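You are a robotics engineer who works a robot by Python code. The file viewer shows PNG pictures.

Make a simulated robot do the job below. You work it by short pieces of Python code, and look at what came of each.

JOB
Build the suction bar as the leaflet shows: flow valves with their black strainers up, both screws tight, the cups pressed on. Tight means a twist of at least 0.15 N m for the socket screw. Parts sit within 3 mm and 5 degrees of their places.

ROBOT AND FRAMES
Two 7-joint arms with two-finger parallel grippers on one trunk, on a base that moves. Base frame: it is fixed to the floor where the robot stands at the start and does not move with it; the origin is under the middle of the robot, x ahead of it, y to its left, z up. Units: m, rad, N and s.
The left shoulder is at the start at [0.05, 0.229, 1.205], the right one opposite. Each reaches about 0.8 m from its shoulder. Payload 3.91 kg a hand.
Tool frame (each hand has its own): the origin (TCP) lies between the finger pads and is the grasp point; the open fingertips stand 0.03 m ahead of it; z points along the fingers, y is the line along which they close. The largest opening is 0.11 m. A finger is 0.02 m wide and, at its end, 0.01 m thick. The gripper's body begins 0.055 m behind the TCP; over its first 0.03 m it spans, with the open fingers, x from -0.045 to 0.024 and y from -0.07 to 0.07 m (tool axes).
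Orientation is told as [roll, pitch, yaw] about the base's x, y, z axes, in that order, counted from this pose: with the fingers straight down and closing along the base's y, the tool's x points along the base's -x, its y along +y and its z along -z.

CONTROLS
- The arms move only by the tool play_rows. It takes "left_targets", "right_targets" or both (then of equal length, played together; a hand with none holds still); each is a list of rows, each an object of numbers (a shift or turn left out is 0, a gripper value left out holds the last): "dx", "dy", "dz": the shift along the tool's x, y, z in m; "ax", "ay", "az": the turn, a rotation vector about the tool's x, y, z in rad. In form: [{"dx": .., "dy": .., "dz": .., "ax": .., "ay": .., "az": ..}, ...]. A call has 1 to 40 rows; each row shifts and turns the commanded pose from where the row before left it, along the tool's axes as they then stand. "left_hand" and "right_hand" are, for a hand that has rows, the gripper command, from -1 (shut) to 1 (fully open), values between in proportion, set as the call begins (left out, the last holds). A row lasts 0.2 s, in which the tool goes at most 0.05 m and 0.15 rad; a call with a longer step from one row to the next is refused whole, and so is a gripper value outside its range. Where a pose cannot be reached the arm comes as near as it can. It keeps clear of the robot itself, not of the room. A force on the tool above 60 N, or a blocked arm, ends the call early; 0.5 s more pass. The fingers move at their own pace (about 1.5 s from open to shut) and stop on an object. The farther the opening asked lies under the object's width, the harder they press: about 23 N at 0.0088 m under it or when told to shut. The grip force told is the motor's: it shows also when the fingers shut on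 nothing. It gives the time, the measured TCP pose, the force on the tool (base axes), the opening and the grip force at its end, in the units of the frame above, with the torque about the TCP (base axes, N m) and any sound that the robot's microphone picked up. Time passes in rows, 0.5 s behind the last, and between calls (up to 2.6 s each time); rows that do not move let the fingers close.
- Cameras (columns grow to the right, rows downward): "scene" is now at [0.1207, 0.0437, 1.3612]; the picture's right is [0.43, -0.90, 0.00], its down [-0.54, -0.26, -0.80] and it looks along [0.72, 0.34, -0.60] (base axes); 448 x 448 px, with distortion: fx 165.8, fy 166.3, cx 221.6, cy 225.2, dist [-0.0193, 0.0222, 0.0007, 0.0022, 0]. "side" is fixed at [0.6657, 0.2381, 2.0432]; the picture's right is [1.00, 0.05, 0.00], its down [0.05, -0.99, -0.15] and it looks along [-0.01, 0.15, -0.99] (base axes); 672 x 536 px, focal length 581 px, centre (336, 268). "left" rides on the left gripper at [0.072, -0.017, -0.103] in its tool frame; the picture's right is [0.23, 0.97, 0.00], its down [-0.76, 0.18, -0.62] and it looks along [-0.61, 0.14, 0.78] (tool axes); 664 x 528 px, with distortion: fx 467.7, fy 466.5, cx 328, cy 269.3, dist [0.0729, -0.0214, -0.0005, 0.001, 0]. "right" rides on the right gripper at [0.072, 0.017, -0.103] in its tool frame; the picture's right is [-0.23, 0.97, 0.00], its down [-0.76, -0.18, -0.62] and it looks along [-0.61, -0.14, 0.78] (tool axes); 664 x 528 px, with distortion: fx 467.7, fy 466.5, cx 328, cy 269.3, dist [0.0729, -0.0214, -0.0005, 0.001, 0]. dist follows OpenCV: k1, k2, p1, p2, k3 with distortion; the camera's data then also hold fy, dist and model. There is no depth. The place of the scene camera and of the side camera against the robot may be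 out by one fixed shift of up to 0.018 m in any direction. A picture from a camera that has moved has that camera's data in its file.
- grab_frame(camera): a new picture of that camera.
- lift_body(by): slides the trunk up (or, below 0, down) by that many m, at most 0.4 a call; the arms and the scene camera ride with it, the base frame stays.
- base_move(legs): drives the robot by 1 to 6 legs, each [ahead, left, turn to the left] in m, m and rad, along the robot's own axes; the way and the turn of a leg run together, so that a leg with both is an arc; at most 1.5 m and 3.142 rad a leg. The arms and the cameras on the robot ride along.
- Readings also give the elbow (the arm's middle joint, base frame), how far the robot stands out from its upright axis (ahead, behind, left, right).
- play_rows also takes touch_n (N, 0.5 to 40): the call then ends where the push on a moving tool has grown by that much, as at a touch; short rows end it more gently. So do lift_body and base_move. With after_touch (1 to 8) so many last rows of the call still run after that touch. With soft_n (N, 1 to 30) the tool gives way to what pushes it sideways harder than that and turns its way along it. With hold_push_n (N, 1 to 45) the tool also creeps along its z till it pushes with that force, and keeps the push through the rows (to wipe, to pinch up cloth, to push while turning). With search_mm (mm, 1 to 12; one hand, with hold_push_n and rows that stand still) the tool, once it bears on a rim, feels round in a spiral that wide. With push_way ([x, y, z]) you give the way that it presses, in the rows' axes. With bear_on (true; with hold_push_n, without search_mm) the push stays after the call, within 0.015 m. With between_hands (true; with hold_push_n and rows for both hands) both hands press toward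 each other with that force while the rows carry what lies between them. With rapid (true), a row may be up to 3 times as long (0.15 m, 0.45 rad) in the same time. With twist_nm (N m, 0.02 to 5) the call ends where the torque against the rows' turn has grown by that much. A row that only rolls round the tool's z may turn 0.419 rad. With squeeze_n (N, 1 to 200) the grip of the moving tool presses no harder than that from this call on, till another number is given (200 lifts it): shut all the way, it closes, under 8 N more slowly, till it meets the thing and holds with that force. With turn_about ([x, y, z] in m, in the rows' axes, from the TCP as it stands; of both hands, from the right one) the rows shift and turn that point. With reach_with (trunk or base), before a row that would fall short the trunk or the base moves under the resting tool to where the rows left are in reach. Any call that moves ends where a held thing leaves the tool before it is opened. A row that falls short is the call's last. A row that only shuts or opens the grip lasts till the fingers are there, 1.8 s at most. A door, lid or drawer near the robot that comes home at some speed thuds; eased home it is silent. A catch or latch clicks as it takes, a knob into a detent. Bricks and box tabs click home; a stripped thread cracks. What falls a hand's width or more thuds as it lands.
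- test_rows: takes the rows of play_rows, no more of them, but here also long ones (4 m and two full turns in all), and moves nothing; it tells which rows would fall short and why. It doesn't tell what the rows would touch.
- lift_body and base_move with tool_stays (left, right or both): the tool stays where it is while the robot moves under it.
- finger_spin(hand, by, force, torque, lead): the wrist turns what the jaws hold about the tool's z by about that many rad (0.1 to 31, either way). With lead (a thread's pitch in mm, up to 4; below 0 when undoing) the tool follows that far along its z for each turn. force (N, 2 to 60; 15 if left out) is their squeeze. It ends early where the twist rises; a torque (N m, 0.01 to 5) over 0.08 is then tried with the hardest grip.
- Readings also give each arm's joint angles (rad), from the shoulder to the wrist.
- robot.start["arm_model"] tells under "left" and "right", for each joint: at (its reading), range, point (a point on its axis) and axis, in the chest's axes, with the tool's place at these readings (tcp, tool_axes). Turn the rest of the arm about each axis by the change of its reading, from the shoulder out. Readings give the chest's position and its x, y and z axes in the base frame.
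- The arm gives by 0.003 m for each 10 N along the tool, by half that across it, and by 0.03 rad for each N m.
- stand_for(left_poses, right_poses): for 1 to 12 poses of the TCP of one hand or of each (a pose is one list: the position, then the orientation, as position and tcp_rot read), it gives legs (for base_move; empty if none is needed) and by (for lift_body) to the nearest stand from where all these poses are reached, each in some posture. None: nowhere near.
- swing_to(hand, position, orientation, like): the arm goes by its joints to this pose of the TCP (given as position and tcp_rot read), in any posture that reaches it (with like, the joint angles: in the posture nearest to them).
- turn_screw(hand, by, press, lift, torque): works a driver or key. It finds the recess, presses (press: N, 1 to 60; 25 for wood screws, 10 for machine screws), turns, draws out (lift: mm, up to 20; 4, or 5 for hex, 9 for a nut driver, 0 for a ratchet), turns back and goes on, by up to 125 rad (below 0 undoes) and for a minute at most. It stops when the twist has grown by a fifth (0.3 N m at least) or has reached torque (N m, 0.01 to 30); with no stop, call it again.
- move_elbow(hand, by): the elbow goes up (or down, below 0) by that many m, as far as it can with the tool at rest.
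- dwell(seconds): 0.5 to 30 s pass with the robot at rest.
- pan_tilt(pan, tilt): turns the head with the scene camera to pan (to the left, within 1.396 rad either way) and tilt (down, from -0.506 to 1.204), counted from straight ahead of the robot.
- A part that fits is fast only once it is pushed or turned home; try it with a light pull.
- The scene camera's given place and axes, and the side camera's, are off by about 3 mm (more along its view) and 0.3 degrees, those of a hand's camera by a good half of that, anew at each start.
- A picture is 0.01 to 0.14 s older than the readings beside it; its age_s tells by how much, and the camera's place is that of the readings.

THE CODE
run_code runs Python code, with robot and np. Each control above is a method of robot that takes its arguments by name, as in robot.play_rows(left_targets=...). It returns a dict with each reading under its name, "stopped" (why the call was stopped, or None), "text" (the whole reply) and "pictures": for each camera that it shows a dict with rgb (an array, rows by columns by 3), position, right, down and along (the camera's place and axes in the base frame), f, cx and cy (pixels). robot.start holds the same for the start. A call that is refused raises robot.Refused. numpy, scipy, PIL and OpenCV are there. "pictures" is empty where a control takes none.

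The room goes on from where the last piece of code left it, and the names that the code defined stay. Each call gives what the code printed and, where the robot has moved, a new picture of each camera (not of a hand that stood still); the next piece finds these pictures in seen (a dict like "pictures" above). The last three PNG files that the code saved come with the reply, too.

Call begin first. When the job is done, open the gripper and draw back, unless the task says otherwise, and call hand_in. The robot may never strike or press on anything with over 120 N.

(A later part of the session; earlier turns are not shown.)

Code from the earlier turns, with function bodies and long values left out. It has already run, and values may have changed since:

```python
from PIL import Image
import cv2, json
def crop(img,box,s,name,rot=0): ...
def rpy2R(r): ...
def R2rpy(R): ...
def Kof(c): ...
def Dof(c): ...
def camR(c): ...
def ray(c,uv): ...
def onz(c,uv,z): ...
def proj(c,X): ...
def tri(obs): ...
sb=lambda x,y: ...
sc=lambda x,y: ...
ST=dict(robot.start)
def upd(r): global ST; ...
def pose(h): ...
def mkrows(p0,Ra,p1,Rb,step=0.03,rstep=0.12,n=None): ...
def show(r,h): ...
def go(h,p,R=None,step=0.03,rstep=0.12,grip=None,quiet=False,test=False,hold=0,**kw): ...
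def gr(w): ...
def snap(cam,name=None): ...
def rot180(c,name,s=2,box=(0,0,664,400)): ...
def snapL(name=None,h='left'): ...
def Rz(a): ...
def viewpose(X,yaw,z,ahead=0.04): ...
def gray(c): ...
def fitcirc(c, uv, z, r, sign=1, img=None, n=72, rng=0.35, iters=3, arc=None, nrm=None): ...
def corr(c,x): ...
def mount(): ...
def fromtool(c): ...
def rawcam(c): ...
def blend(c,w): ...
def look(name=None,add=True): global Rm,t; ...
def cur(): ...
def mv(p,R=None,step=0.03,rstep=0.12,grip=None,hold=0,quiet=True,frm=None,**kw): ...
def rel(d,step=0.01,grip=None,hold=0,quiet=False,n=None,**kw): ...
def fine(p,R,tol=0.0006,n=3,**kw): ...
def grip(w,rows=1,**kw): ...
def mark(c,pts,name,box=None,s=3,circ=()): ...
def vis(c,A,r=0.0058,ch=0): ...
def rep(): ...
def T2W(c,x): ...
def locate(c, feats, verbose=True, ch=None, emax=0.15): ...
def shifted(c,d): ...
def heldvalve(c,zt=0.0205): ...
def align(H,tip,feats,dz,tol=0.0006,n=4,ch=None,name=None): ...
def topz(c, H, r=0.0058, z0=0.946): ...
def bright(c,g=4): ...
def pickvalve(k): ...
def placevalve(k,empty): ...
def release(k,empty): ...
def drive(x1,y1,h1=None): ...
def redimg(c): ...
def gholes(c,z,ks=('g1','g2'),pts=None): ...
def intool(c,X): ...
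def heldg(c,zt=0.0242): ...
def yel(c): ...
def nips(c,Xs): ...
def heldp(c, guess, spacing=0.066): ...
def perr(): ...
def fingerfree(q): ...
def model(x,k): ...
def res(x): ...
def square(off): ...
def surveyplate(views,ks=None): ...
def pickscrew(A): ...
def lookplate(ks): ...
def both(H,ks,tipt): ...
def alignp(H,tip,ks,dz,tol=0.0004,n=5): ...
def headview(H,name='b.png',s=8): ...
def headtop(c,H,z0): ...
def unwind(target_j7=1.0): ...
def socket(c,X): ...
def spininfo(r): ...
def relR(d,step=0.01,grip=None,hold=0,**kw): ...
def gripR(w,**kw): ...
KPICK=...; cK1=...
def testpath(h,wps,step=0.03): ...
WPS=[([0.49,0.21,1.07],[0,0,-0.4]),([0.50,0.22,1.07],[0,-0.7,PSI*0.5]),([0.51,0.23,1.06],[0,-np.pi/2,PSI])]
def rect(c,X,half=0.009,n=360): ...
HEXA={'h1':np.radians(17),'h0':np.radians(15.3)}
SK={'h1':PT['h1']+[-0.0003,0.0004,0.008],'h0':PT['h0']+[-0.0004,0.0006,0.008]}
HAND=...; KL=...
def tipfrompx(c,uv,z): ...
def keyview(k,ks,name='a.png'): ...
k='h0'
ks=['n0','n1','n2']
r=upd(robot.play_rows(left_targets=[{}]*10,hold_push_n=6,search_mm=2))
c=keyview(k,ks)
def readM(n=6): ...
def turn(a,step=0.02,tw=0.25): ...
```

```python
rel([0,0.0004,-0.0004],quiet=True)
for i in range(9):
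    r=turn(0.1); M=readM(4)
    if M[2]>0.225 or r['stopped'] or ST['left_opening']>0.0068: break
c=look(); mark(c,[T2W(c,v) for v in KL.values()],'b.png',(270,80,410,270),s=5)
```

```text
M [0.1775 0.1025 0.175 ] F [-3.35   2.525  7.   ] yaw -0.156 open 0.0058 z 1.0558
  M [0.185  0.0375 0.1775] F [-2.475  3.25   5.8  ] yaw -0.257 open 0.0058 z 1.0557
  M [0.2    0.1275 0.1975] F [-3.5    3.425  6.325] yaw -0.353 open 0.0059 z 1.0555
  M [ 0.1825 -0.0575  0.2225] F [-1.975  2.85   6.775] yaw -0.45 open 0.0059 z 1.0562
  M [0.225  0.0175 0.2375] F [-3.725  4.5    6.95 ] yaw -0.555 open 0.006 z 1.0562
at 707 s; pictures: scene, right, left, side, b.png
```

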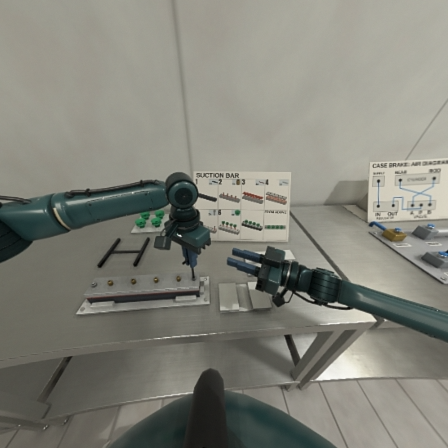

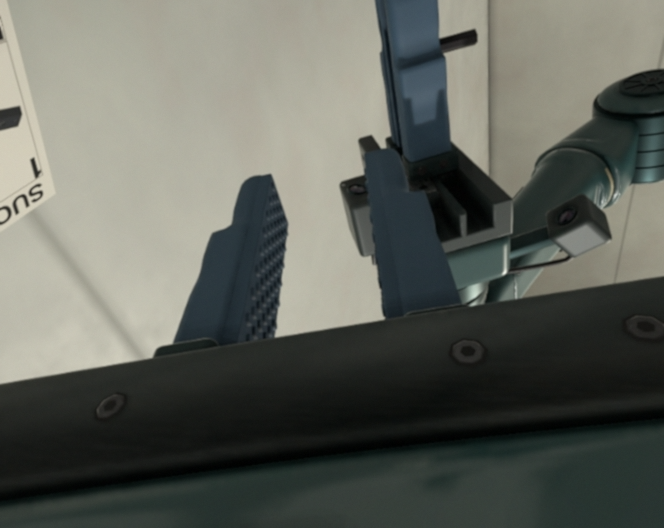

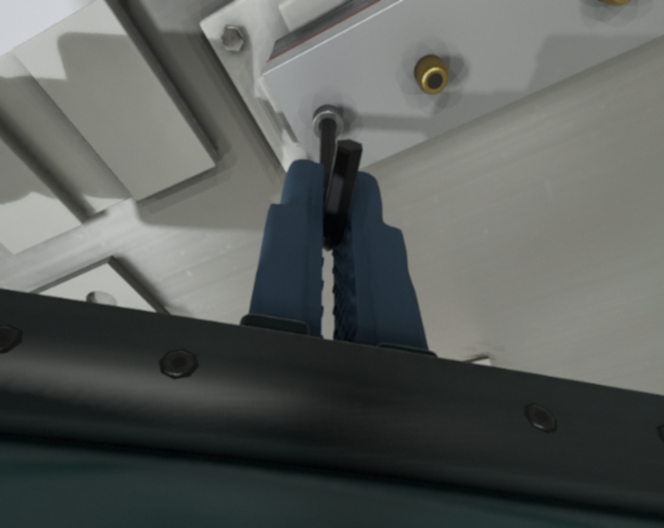

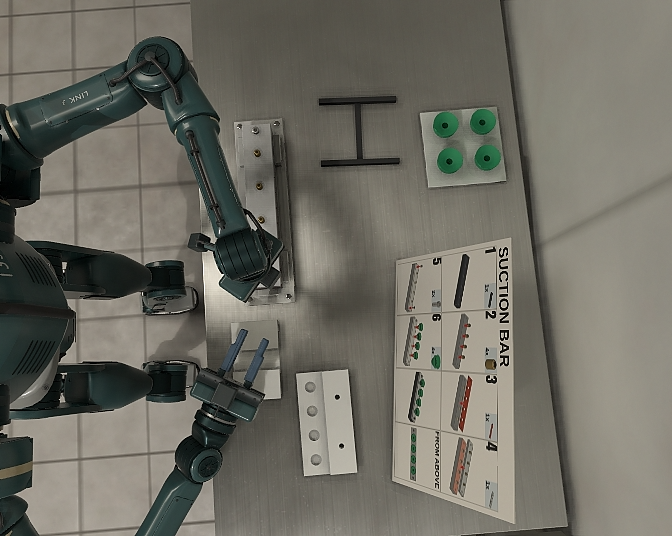

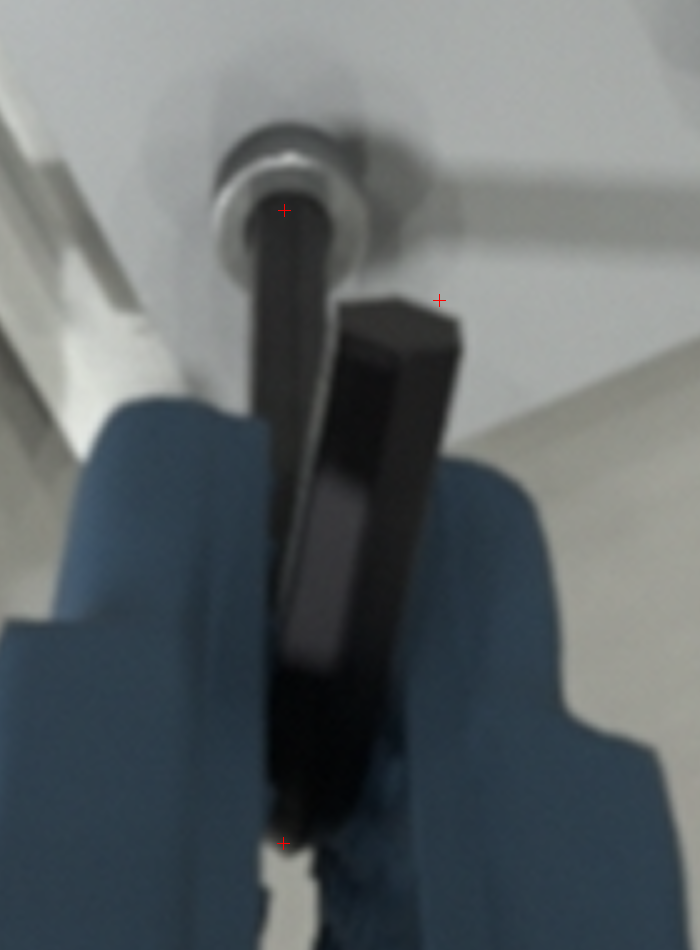

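```python
def unload():
    for i in range(6):
        Ms=[];Fs=[]
        for j in range(3):
            r=upd(robot.dwell(seconds=0.5)); Ms.append(r['left_moment']); Fs.append(r['left_ft_force'])
        M=np.mean(Ms,0);F=np.mean(Fs,0); print('  M',M,'F',F)
        if M[2]<0.04 and np.linalg.norm(F[:2])<1.2: break
        R=pose('left')[1]; d=R.T@np.r_[np.clip(F[:2]*0.00018,-0.0008,0.0008),0]
        a=-min(0.06,max(0,M[2])*0.4)
        upd(robot.play_rows(left_targets=[{'dx':float(d[0]/2),'dy':float(d[1]/2),'az':float(a/2)}]*2))
unload()
r=rel([0,0,0.015],step=0.001,touch_n=12)
c=keyview(k,ks)
mark(c,[T2W(c,v) for v in KL.values()],'b.png',(270,80,410,270),s=5)
```

```text
M [0.26 0.01 0.24] F [-2.5667  4.4     7.4667]
  M [0.16 0.02 0.07] F [-0.6     1.9333  6.8   ]
  M [ 0.0633 -0.0233  0.0133] F [0.1667 1.     5.1333]
left p [0.519  0.3656 1.0666] rot [ 0.003  0.003 -0.478] F [-0.7, -0.5, -0.3] M [0.03, 0.01, 0.03] open 0.0056 gf 23.0 stop: None
tip-socket [ 1.7672 -0.4391  5.8953] 1 [ 0.001   0.0026 -0.4784]
at 716 s; pictures: scene, right, left, side, a.png, b.png
```

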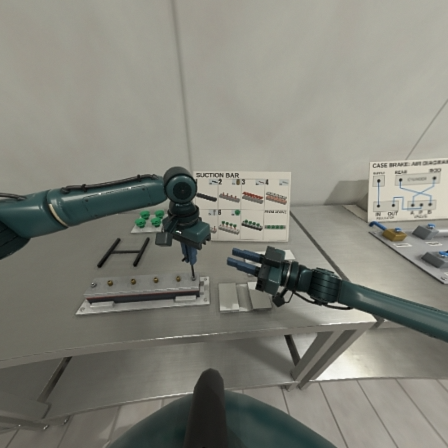

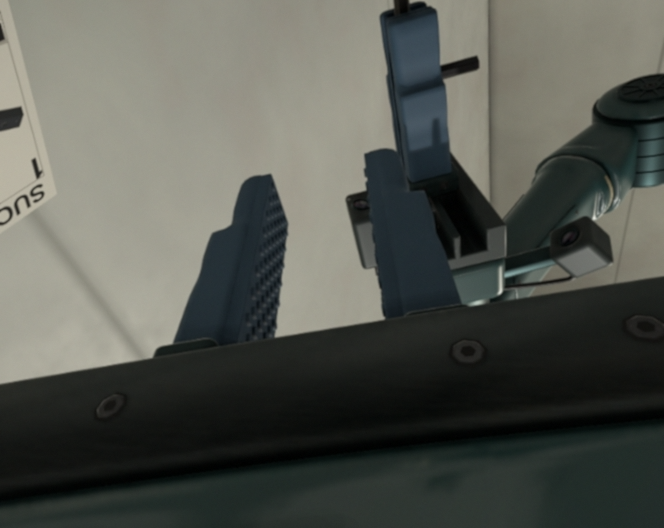

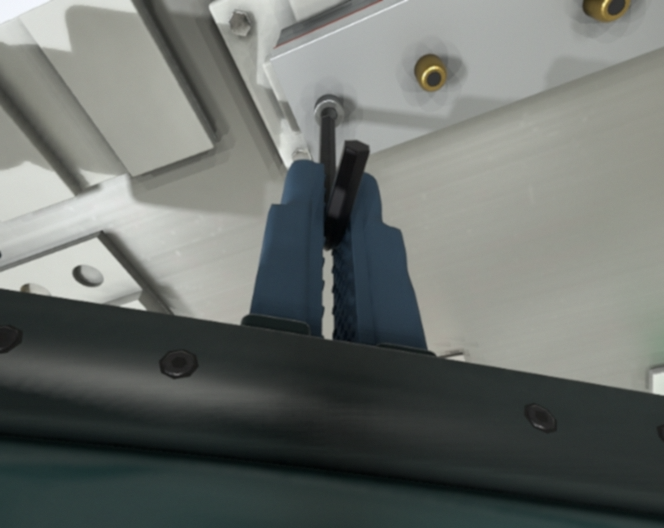

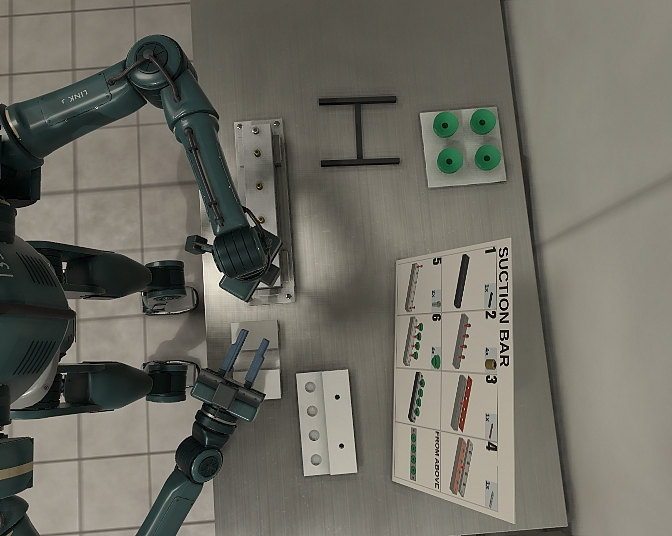

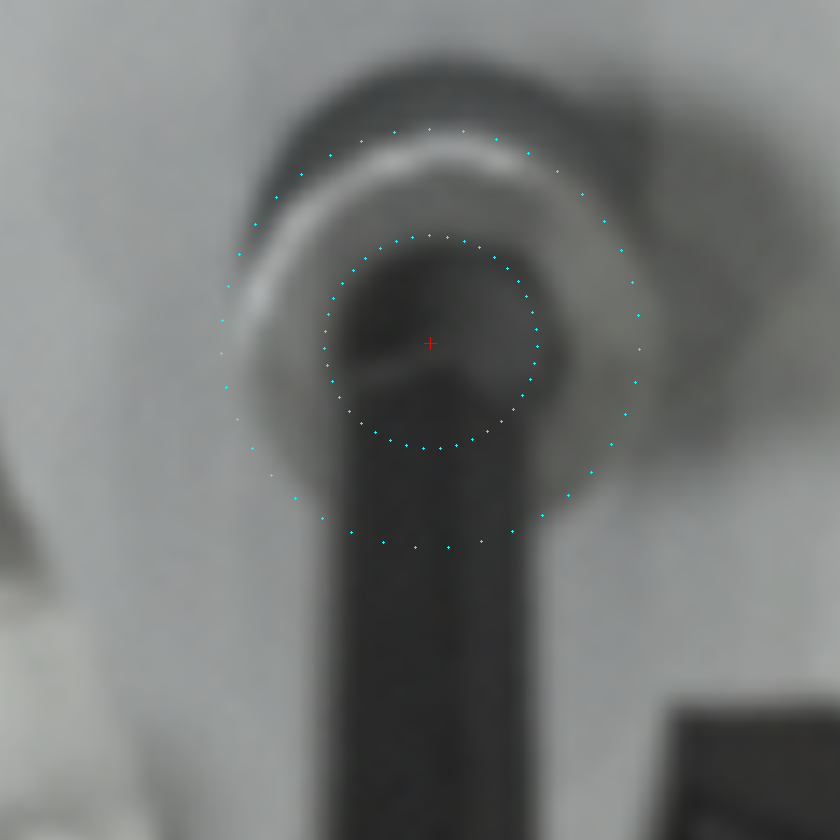

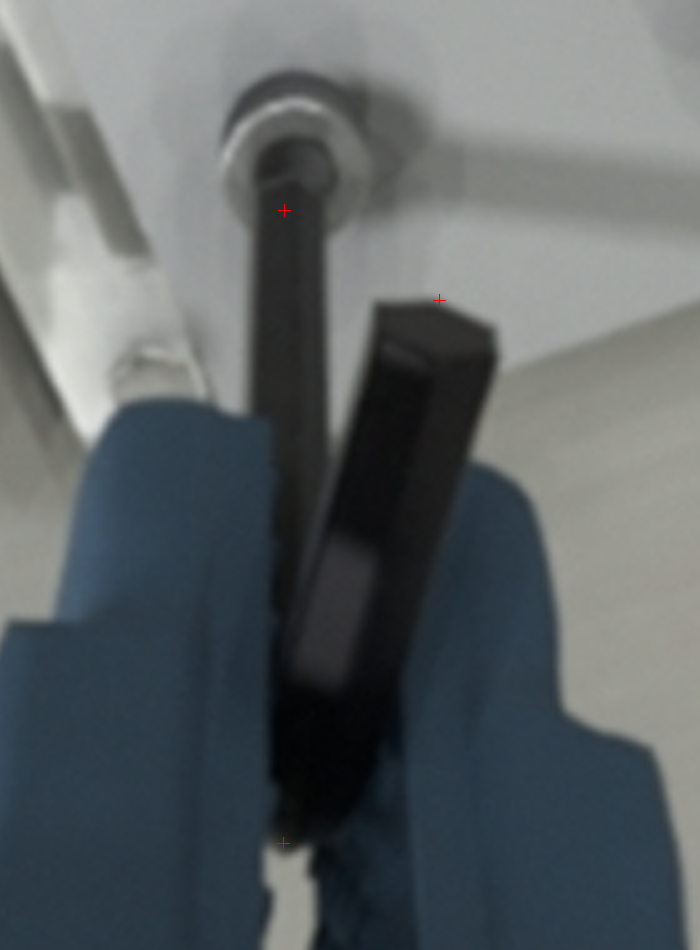

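```python
KTIP=tipfrompx(c,(327.4,122.6),0.0915); print(KTIP)
rel([0,0,0.03],quiet=True)
k='h1'; ks=['n1','n2','n3']; RS=rpy2R([0,0,HEXA[k]])
tg=SK[k]-RS@KTIP
mv(tg+[0,0,0.035],RS,step=0.02)
mv(tg+[0,0,0.018],RS,step=0.005,touch_n=3)
c=keyview(k,ks,'b.png'); C,r_,e_=socket(c,SK[k]); print('socket vs stored',(C-SK[k])*1000,r_,e_)
mv(tg+[0,0,0.006],RS,step=0.003,touch_n=3)
c,e=alignp(SK[k],KTIP,ks,0.0025,tol=0.0003)
c=keyview(k,ks)
```

```text
[-0.0011 -0.0002  0.0915]
tip-socket [ 1.1064  1.5392 18.6196] 1 [-0.0014  0.0008  0.2947]
socket vs stored [-0.4464 -0.0895  0.    ] 0.0032406317187721754 0.09909282526713009
  align 0 [-0.719 -0.913 -2.421] 1
  align 1 [-0.6957 -0.73   -0.518 ] 1
  align 2 [ 0.0047  0.148  -1.0051] 1
tip-socket [-0.0156 -0.1518  3.5011] 1 [-0.0028 -0.0006  0.2946]
at 724 s; pictures: scene, left, side, b.png, a.png
```

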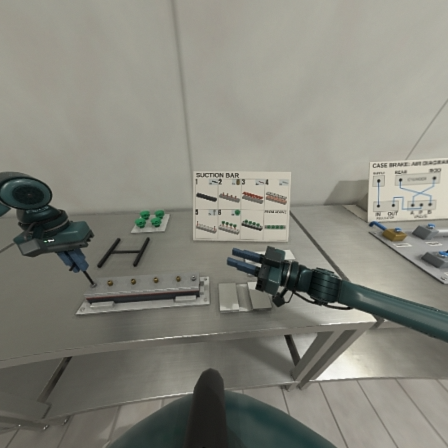

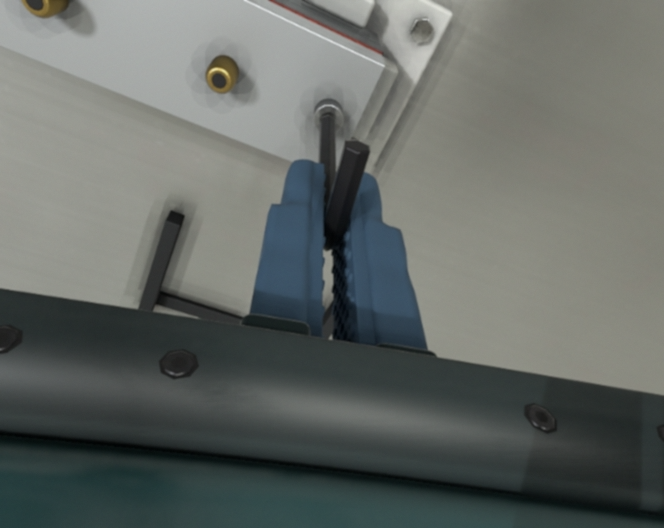

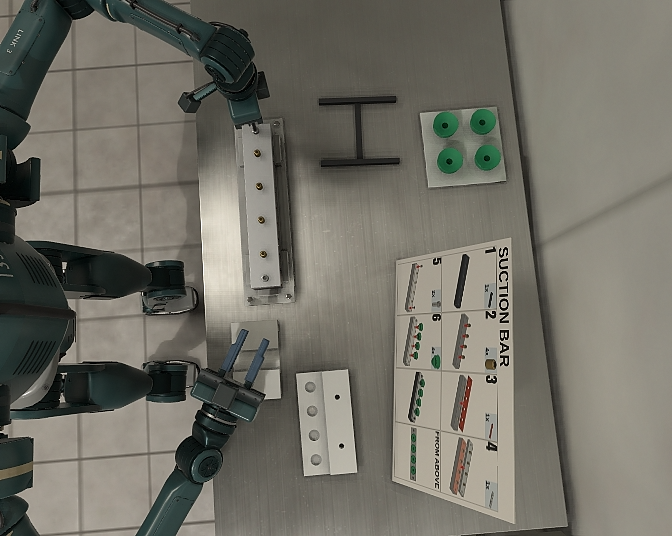

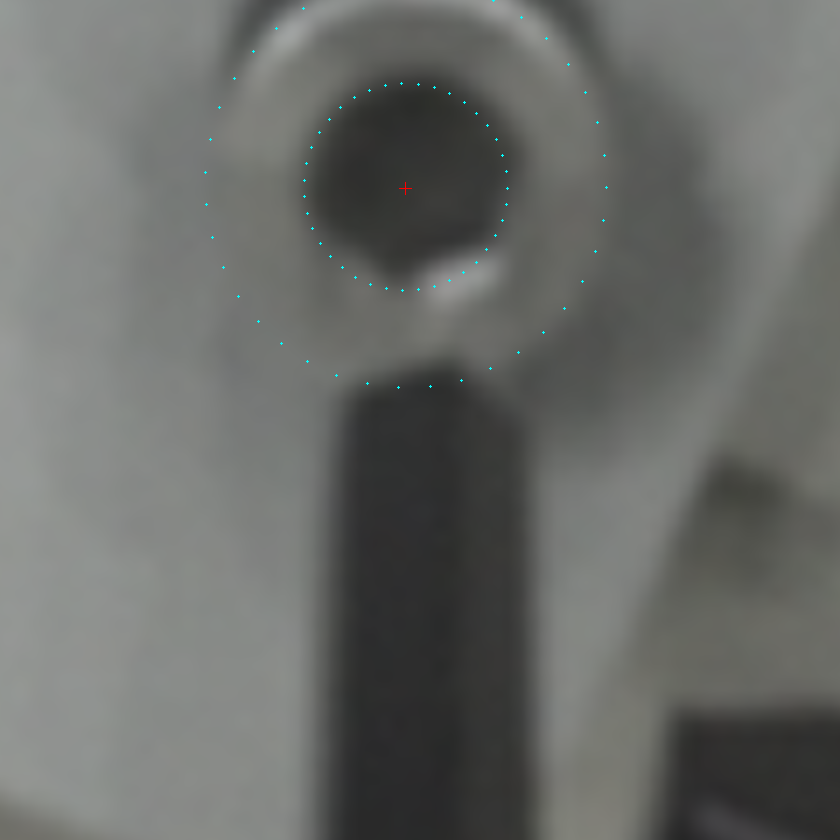

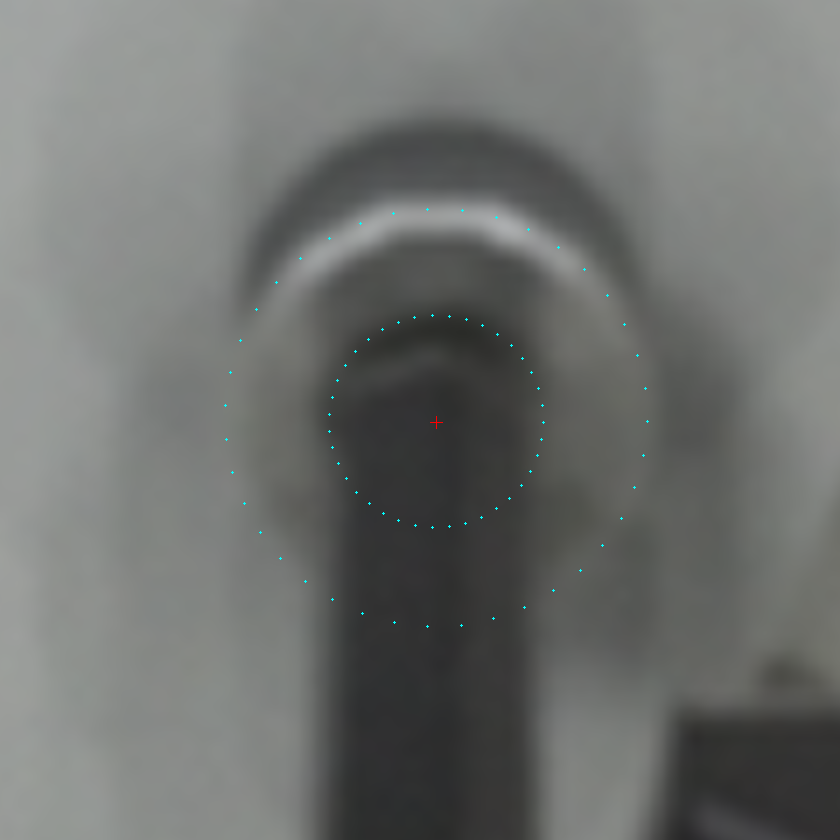

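```python
r=rel([-0.0002,0.0001,-0.009],step=0.0007,touch_n=3)
c=keyview(k,ks)
dz=(T2W(c,KTIP)-SK[k])[2]
if dz>-0.002:
    r=upd(robot.play_rows(left_targets=[{}]*10,hold_push_n=6,search_mm=1.5))
else:
    r=upd(robot.play_rows(left_targets=[{}]*8,hold_push_n=5))
show(r,'left'); spininfo(r)
c=keyview(k,ks)
mark(c,[T2W(c,v) for v in KL.values()],'b.png',(270,80,410,270),s=5)
M0=readM(4)
```

```text
left p [0.4828 0.6539 1.0602] rot [0.003 0.008 0.296] F [-0.7, -1.2, 0.1] M [-0.02, 0.14, 0.01] open 0.0056 gf 22.8 stop: stopped in row 9 (left hand): the force on the tool changed by as much as was asked; the commanded pose now lies on the row's line, as far along as the tool got
tip-socket [ 0.0153  0.4368 -0.8709] 1 [0.0029 0.0089 0.2958]
left p [0.4842 0.6542 1.056 ] rot [0.001 0.    0.291] F [-1.7, 0.4, 6.8] M [0.01, 0.13, 0.01] open 0.0056 gf 22.5 stop: None
['clock: 743.9', "left joints allow a turn about the tool's z of: [3.665, -2.094]", 'the left tool went since the first touch: [0.0001, 0.0005, -0.0003]'] [0.4842, 0.6542, 1.056] [0.01, 0.13, 0.01] 0.803
tip-socket [ 1.361   0.774  -4.7648] 1 [ 0.0001 -0.0015  0.2927]
  M [ 0.015   0.125  -0.0075] F [-1.775  0.375  7.2  ] yaw 0.291 open 0.0056 z 1.056
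at 746 s; pictures: scene, right, left, side, a.png, b.png
```

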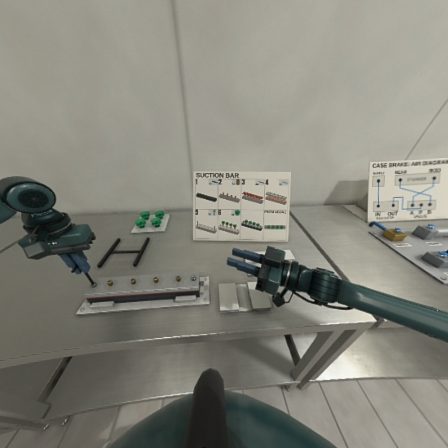

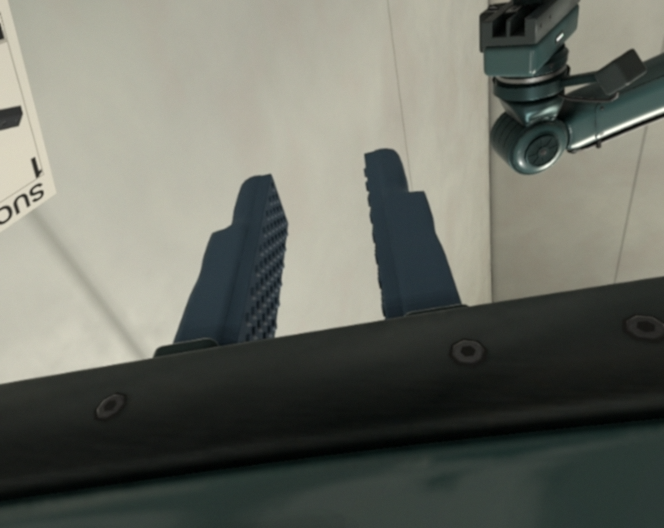

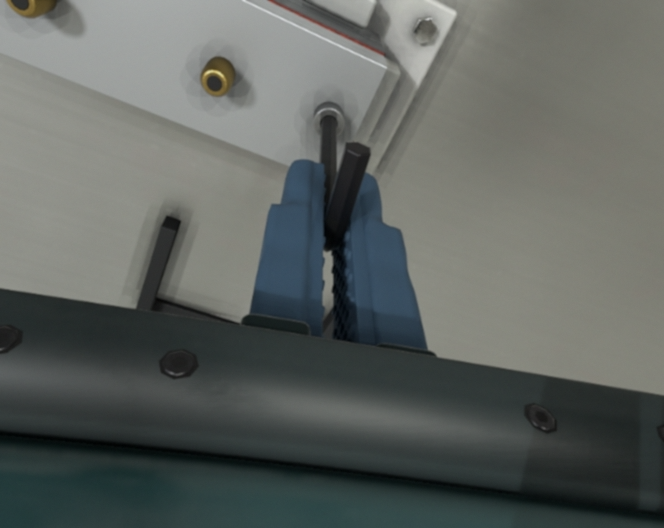

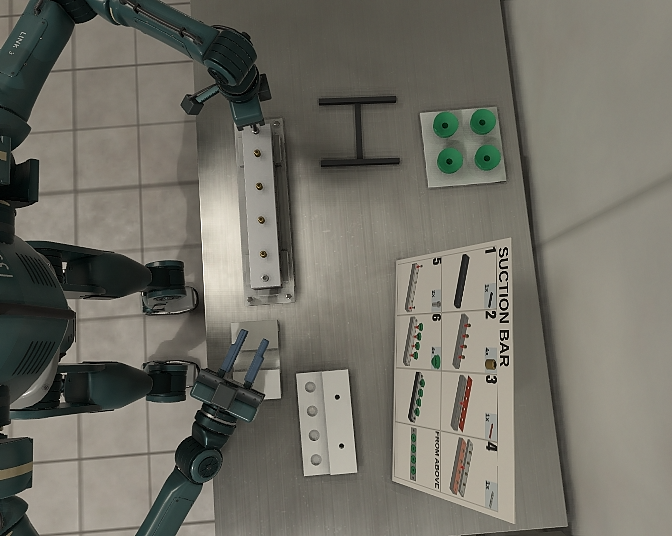

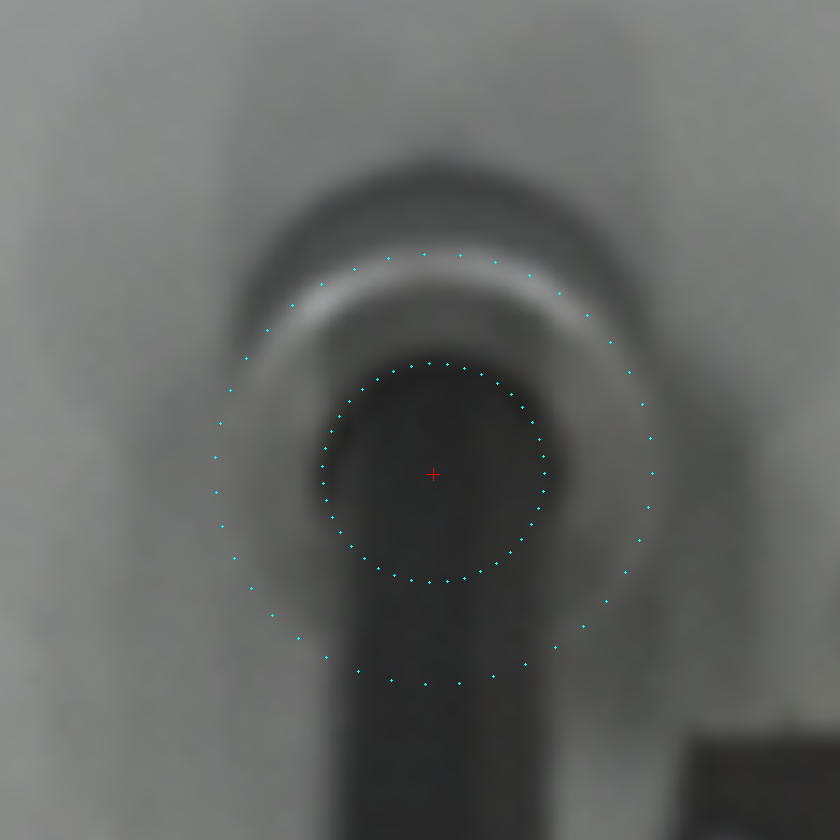

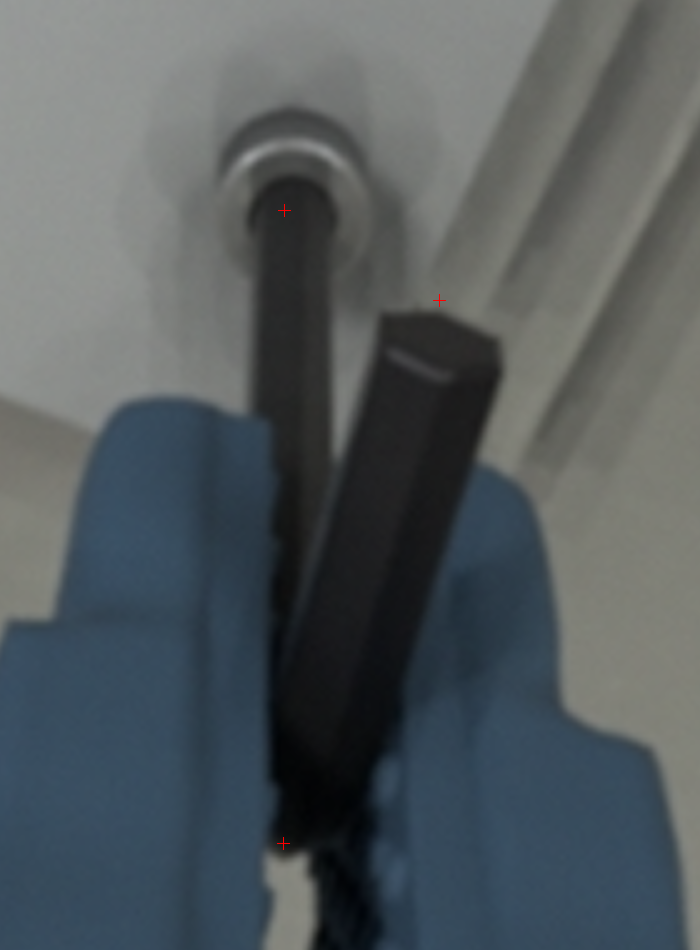

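```python
for i in range(12):
    r=turn(0.1); M=readM(4)
    if M[2]>0.225 or r['stopped'] or ST['left_opening']>0.0068: break
    F=np.array(ST['left_ft_force'])
    if np.linalg.norm(F[:2])>2.5 and M[2]<0.19: rel(np.r_[np.clip(F[:2]*0.0001,-0.0005,0.0005),0],quiet=True)
c=look(); mark(c,[T2W(c,v) for v in KL.values()],'b.png',(270,80,410,270),s=5)
```

```text
M [0.035  0.0375 0.0725] F [-1.775  0.05   7.475] yaw 0.2 open 0.0056 z 1.056
  M [0.03   0.     0.1175] F [-1.55   0.15   4.975] yaw 0.1 open 0.0056 z 1.056
  M [ 0.065 -0.025  0.12 ] F [-0.975  0.875  8.95 ] yaw -0.003 open 0.0056 z 1.0562
  M [ 0.0475 -0.02    0.1425] F [-2.     0.275  7.85 ] yaw -0.1 open 0.0056 z 1.0562
  M [ 0.03   -0.04    0.1675] F [-1.675  0.5    5.65 ] yaw -0.2 open 0.0056 z 1.056
  M [ 0.0325 -0.04    0.1675] F [-2.225  0.125  6.125] yaw -0.293 open 0.0057 z 1.0559
  M [0.0525 0.04   0.21  ] F [-3.325  0.2    7.825] yaw -0.396 open 0.0057 z 1.0559
  M [0.0325 0.0225 0.225 ] F [-3.425  0.35   7.75 ] yaw -0.495 open 0.0057 z 1.0547
  M [ 0.0425 -0.0775  0.2375] F [-2.95   0.3    5.675] yaw -0.598 open 0.0062 z 1.0546
at 776 s; pictures: scene, left, side, b.png
```

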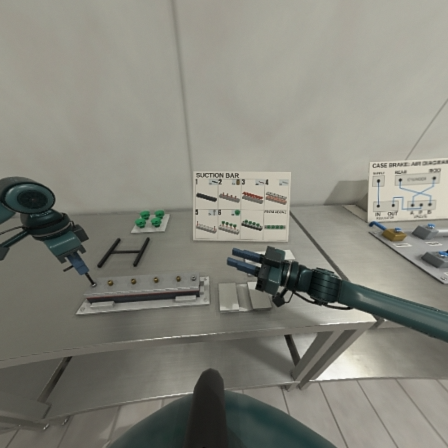

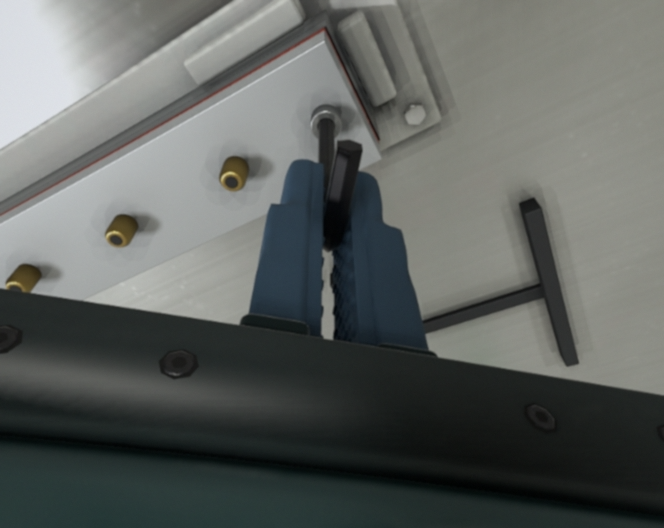

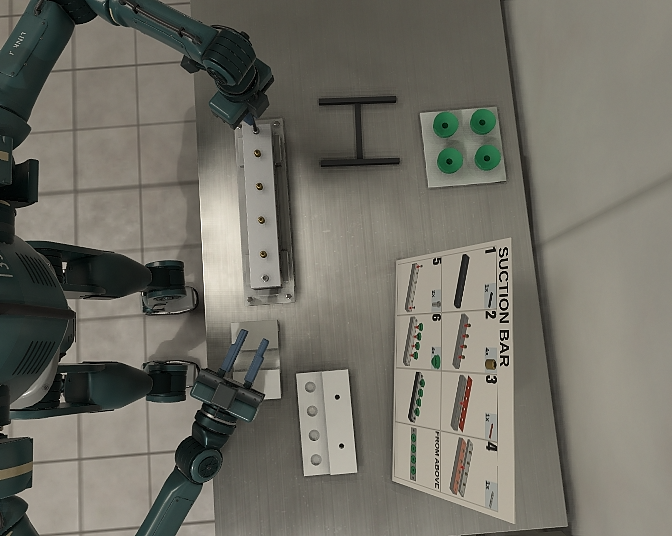

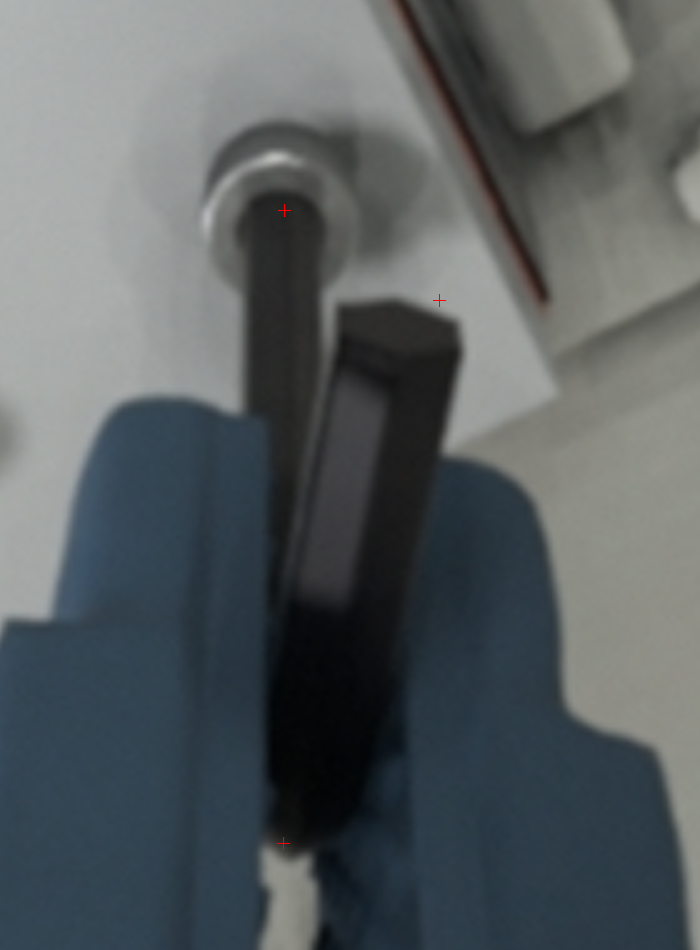

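```python
unload()
r=rel([0,0,0.018],step=0.001,touch_n=12)
rel([0,0,0.04],quiet=True)
pr,Rr_=pose('right'); print(pr,HAND['pr'],Rr_[:,2])
pl=HAND['pl']+(pr-HAND['pr'])
mv(pl+Rr_[:,2]*0.12,HAND['Rl'],step=0.02)
mv(pl+Rr_[:,2]*0.04,HAND['Rl'],step=0.01,touch_n=3)
c=look(); mark(c,[T2W(c,v) for v in KL.values()],'b.png',(270,80,410,270),s=5)
print(c['p']-(pl+Rr_[:,2]*0.04))
```

```text
M [ 0.0533 -0.0833  0.2067] F [-2.2     0.4667  5.2   ]
  M [0.0733 0.1    0.0633] F [-1.5     1.0667  4.9667]
  M [0.0167 0.03   0.0533] F [-0.4333  0.6     4.4   ]
  M [0.0133 0.0367 0.0033] F [-0.8333  0.3333  7.6667]
left p [0.4809 0.6533 1.0701] rot [ 0.003  0.006 -0.499] F [-0.1, -0.5, -0.5] M [-0.01, 0.02, 0.01] open 0.0053 gf 22.8 stop: None
[0.5112 0.2305 1.0603] [0.5106 0.231  1.0605] [0.3633 0.9317 0.0057]
[-0.0011 -0.0002 -0.0009]
at 796 s; pictures: scene, right, left, side, b.png
```

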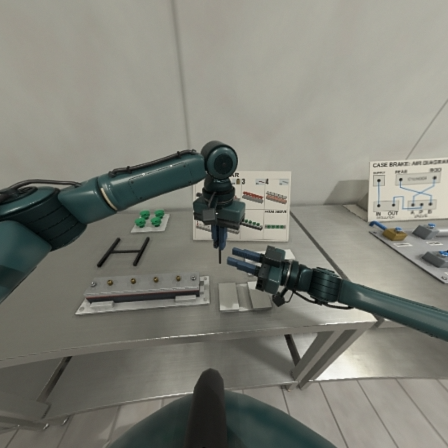

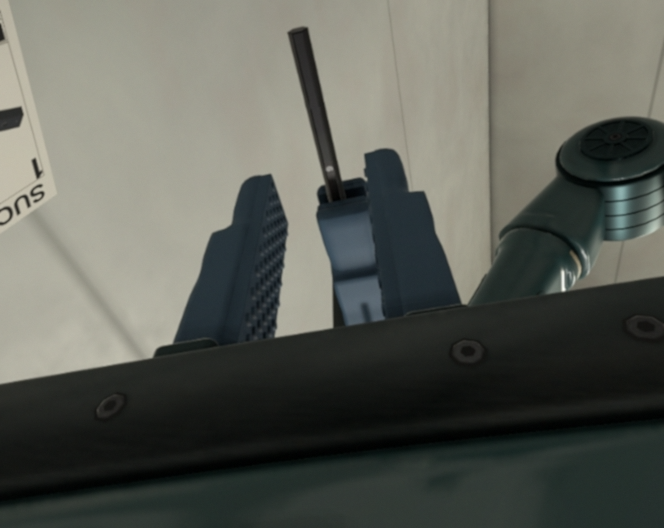

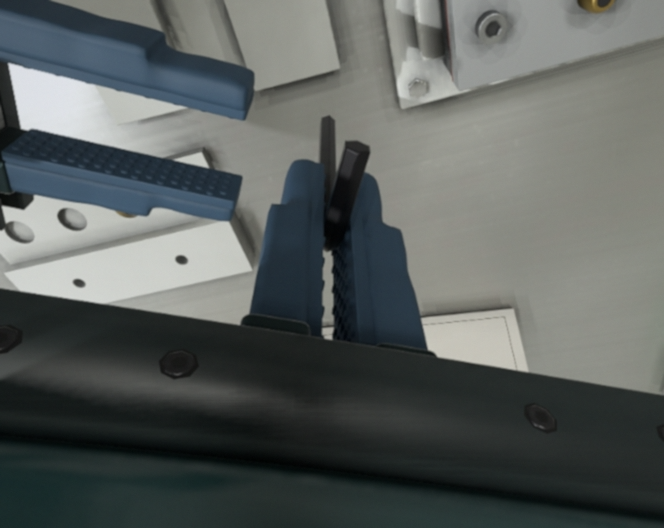

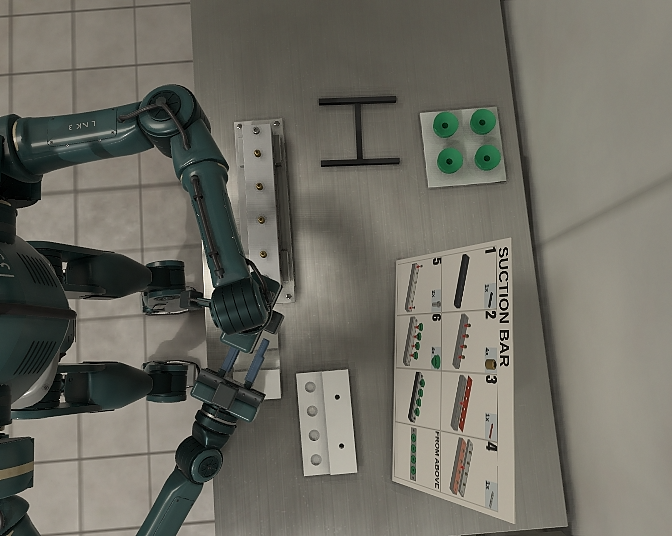

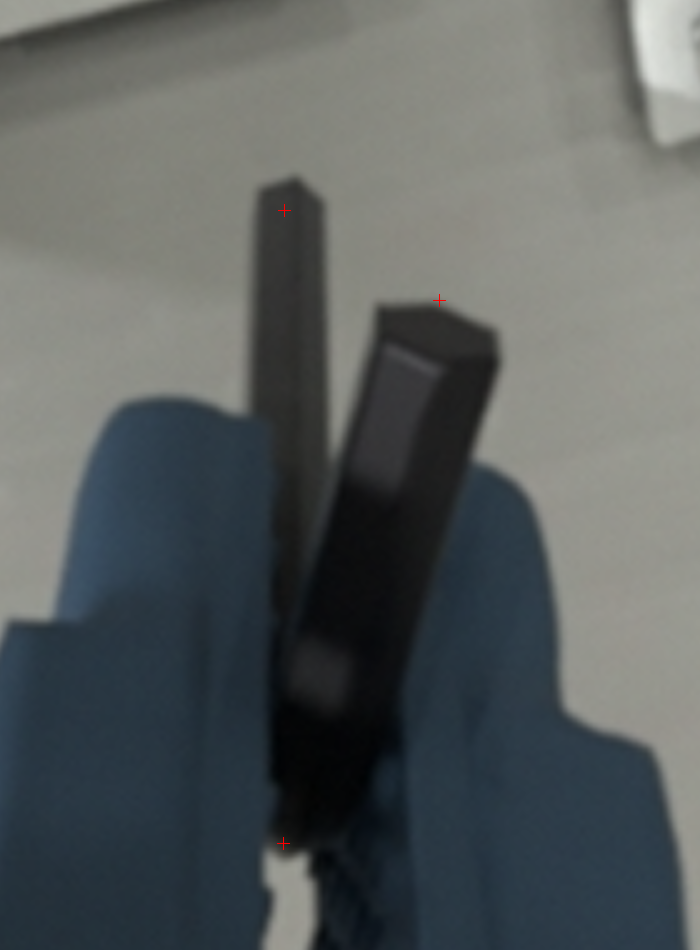

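```python
r=mv(pl,HAND['Rl'],step=0.004,touch_n=3)
c=look(); print((c['p']-pl)*1000)
if not r['stopped']:
    gripR(None,squeeze_n=16); r=upd(robot.dwell(seconds=0.8)); show(r,'right'); show(r,'left')
    if 0.0045<r['right_opening']<0.008:
        grip(0.026); rel([0,0,0.06],step=0.008)
        cK2=snap('right')
        Image.fromarray(np.hstack([cv2.resize(x['rgb'][20:340,230:470],None,fx=2.5,fy=2.5,interpolation=cv2.INTER_CUBIC) for x in (cK1,cK2)])).save('a.png')
```

```text
[-0.4547  0.0341  0.5784]
right p [0.5114 0.2304 1.0602] rot [ 2.435 -1.564 -1.24 ] F [0.8, -0.3, 0.5] M [0.02, 0.01, 0.0] open 0.006 gf 18.7 stop: None
right p [0.5114 0.2304 1.0602] rot [ 2.435 -1.563 -1.24 ] F [-0.1, 0.1, 1.0] M [0.02, 0.03, 0.0] open 0.0059 gf 19.1 stop: None
left p [0.5175 0.251  1.1126] rot [-0.003 -0.002 -0.368] F [0.5, -0.8, -1.2] M [-0.01, -0.03, 0.01] open 0.0053 gf 23.0 stop: None
left p [0.5176 0.251  1.1126] rot [-0.003 -0.001 -0.359] F [-0.3, -0.1, 0.7] M [-0.05, 0.0, 0.0] open 0.0255 gf 0.0 stop: None
left p [0.5178 0.2496 1.173 ] rot [-0.003 -0.001 -0.359] F [-0.1, -0.4, 0.6] M [-0.03, 0.0, 0.03] open 0.0255 gf 0.1 stop: None
at 804 s; pictures: scene, right, left, side, a.png
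```

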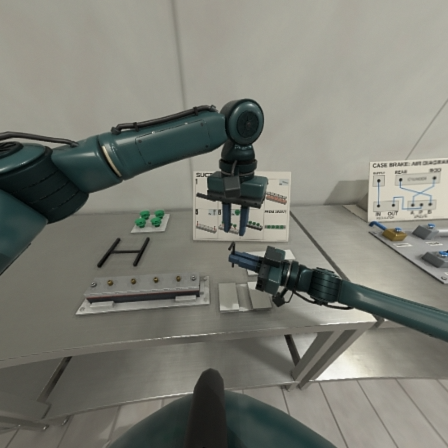

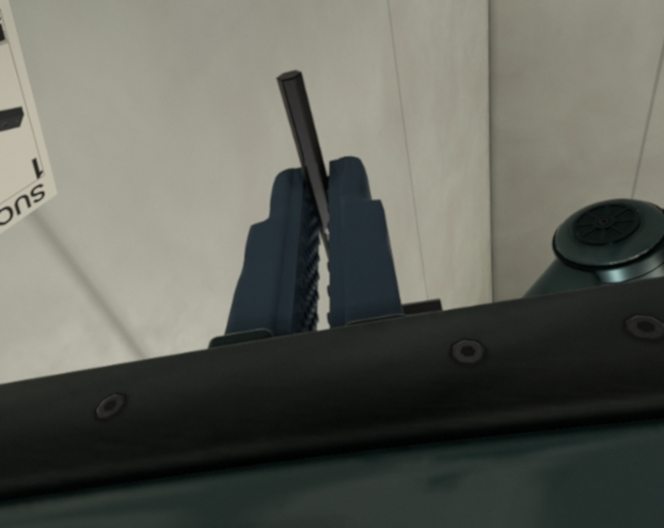

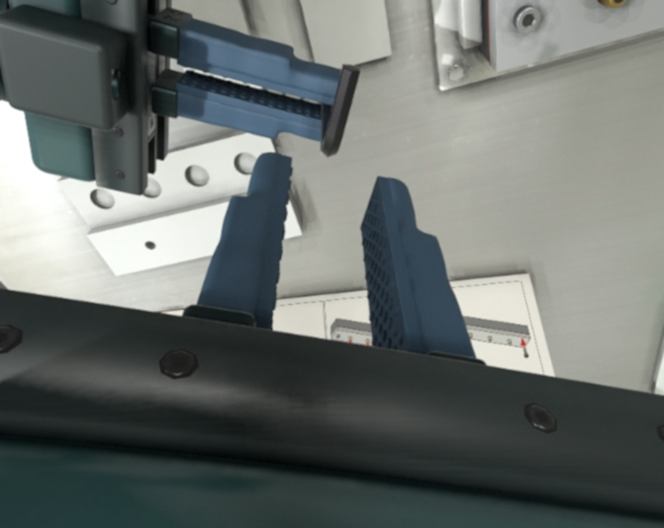

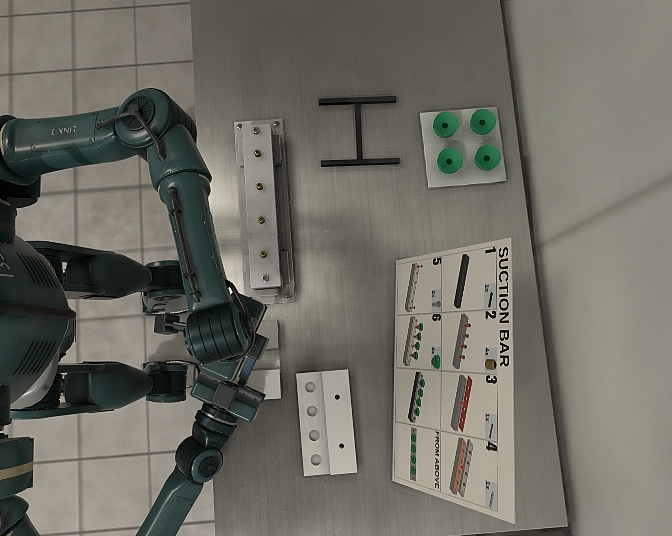

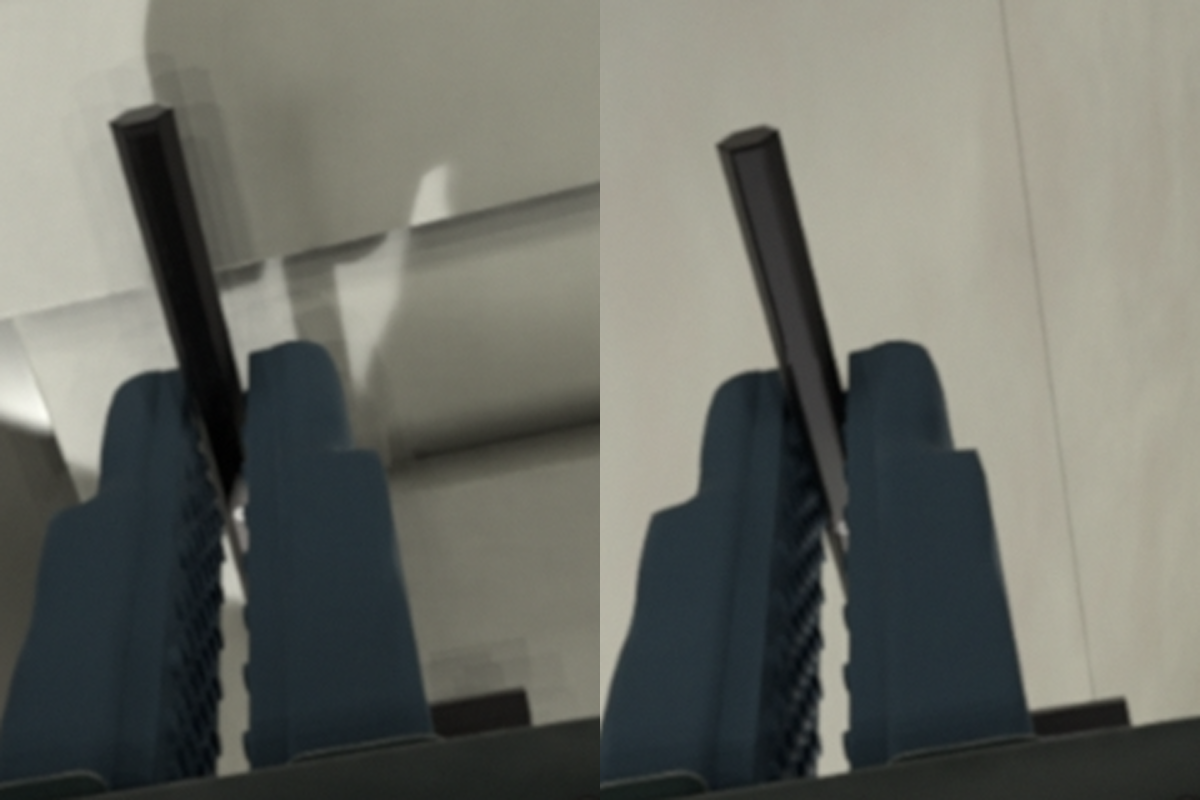

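```python
mv([0.50,0.42,1.17],[0,0,-0.2]); mv([0.46,0.60,1.12],[0,0,0.1])
pk,Rk=KPICK
back=[WPS[1],WPS[0],(pk+[0,0,0.12],Rk),(pk+[0,0,0.02],Rk)]
if testpath('right',back):
    for p,o in back:
        r=go('right',p,o,rstep=0.1,step=0.015)
        if r['stopped']: break
    else:
        r=go('right',pk+[0,-0.0005,0.006],Rk,step=0.003,touch_n=3)
        r=relR([0,0,-0.009],step=0.0008,touch_n=2.5)
        print(np.array(r['right_position'])-pk)
```

```text
every row is in reach
right p [0.4997 0.2195 1.0715] rot [ 0.    -0.701  0.602] F [-0.4, 0.3, -0.8] M [0.03, -0.03, -0.01] open 0.0059 gf 19.5 stop: None
right p [0.4907 0.2116 1.0701] rot [-0.003  0.002 -0.404] F [0.6, -0.2, 0.2] M [0.01, -0.01, -0.02] open 0.0059 gf 18.7 stop: None
right p [0.4885 0.2171 1.0561] rot [ 0.    -0.003 -1.461] F [-0.4, -0.4, -0.2] M [-0.01, 0.01, 0.03] open 0.0059 gf 19.2 stop: None
right p [0.4894 0.2184 0.9567] rot [-0.003 -0.003 -1.469] F [0.3, -0.5, 0.0] M [0.01, 0.02, 0.04] open 0.0059 gf 19.7 stop: None
right p [0.4895 0.2177 0.9435] rot [-0.003 -0.003 -1.469] F [-0.2, -0.3, 0.3] M [0.01, 0.03, -0.02] open 0.0059 gf 19.2 stop: None
right p [0.4888 0.2174 0.9383] rot [-0.002 -0.003 -1.469] F [1.0, 0.2, 0.0] M [-0.01, -0.01, -0.03] open 0.0059 gf 19.5 stop: stopped in row 8 (right hand): the force on the tool changed by as much as was asked; the commanded pose now lies on the row's line, as far along as the tool got
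[-0.0005 -0.0003  0.0016]
at 820 s; pictures: scene, right, left, side
```

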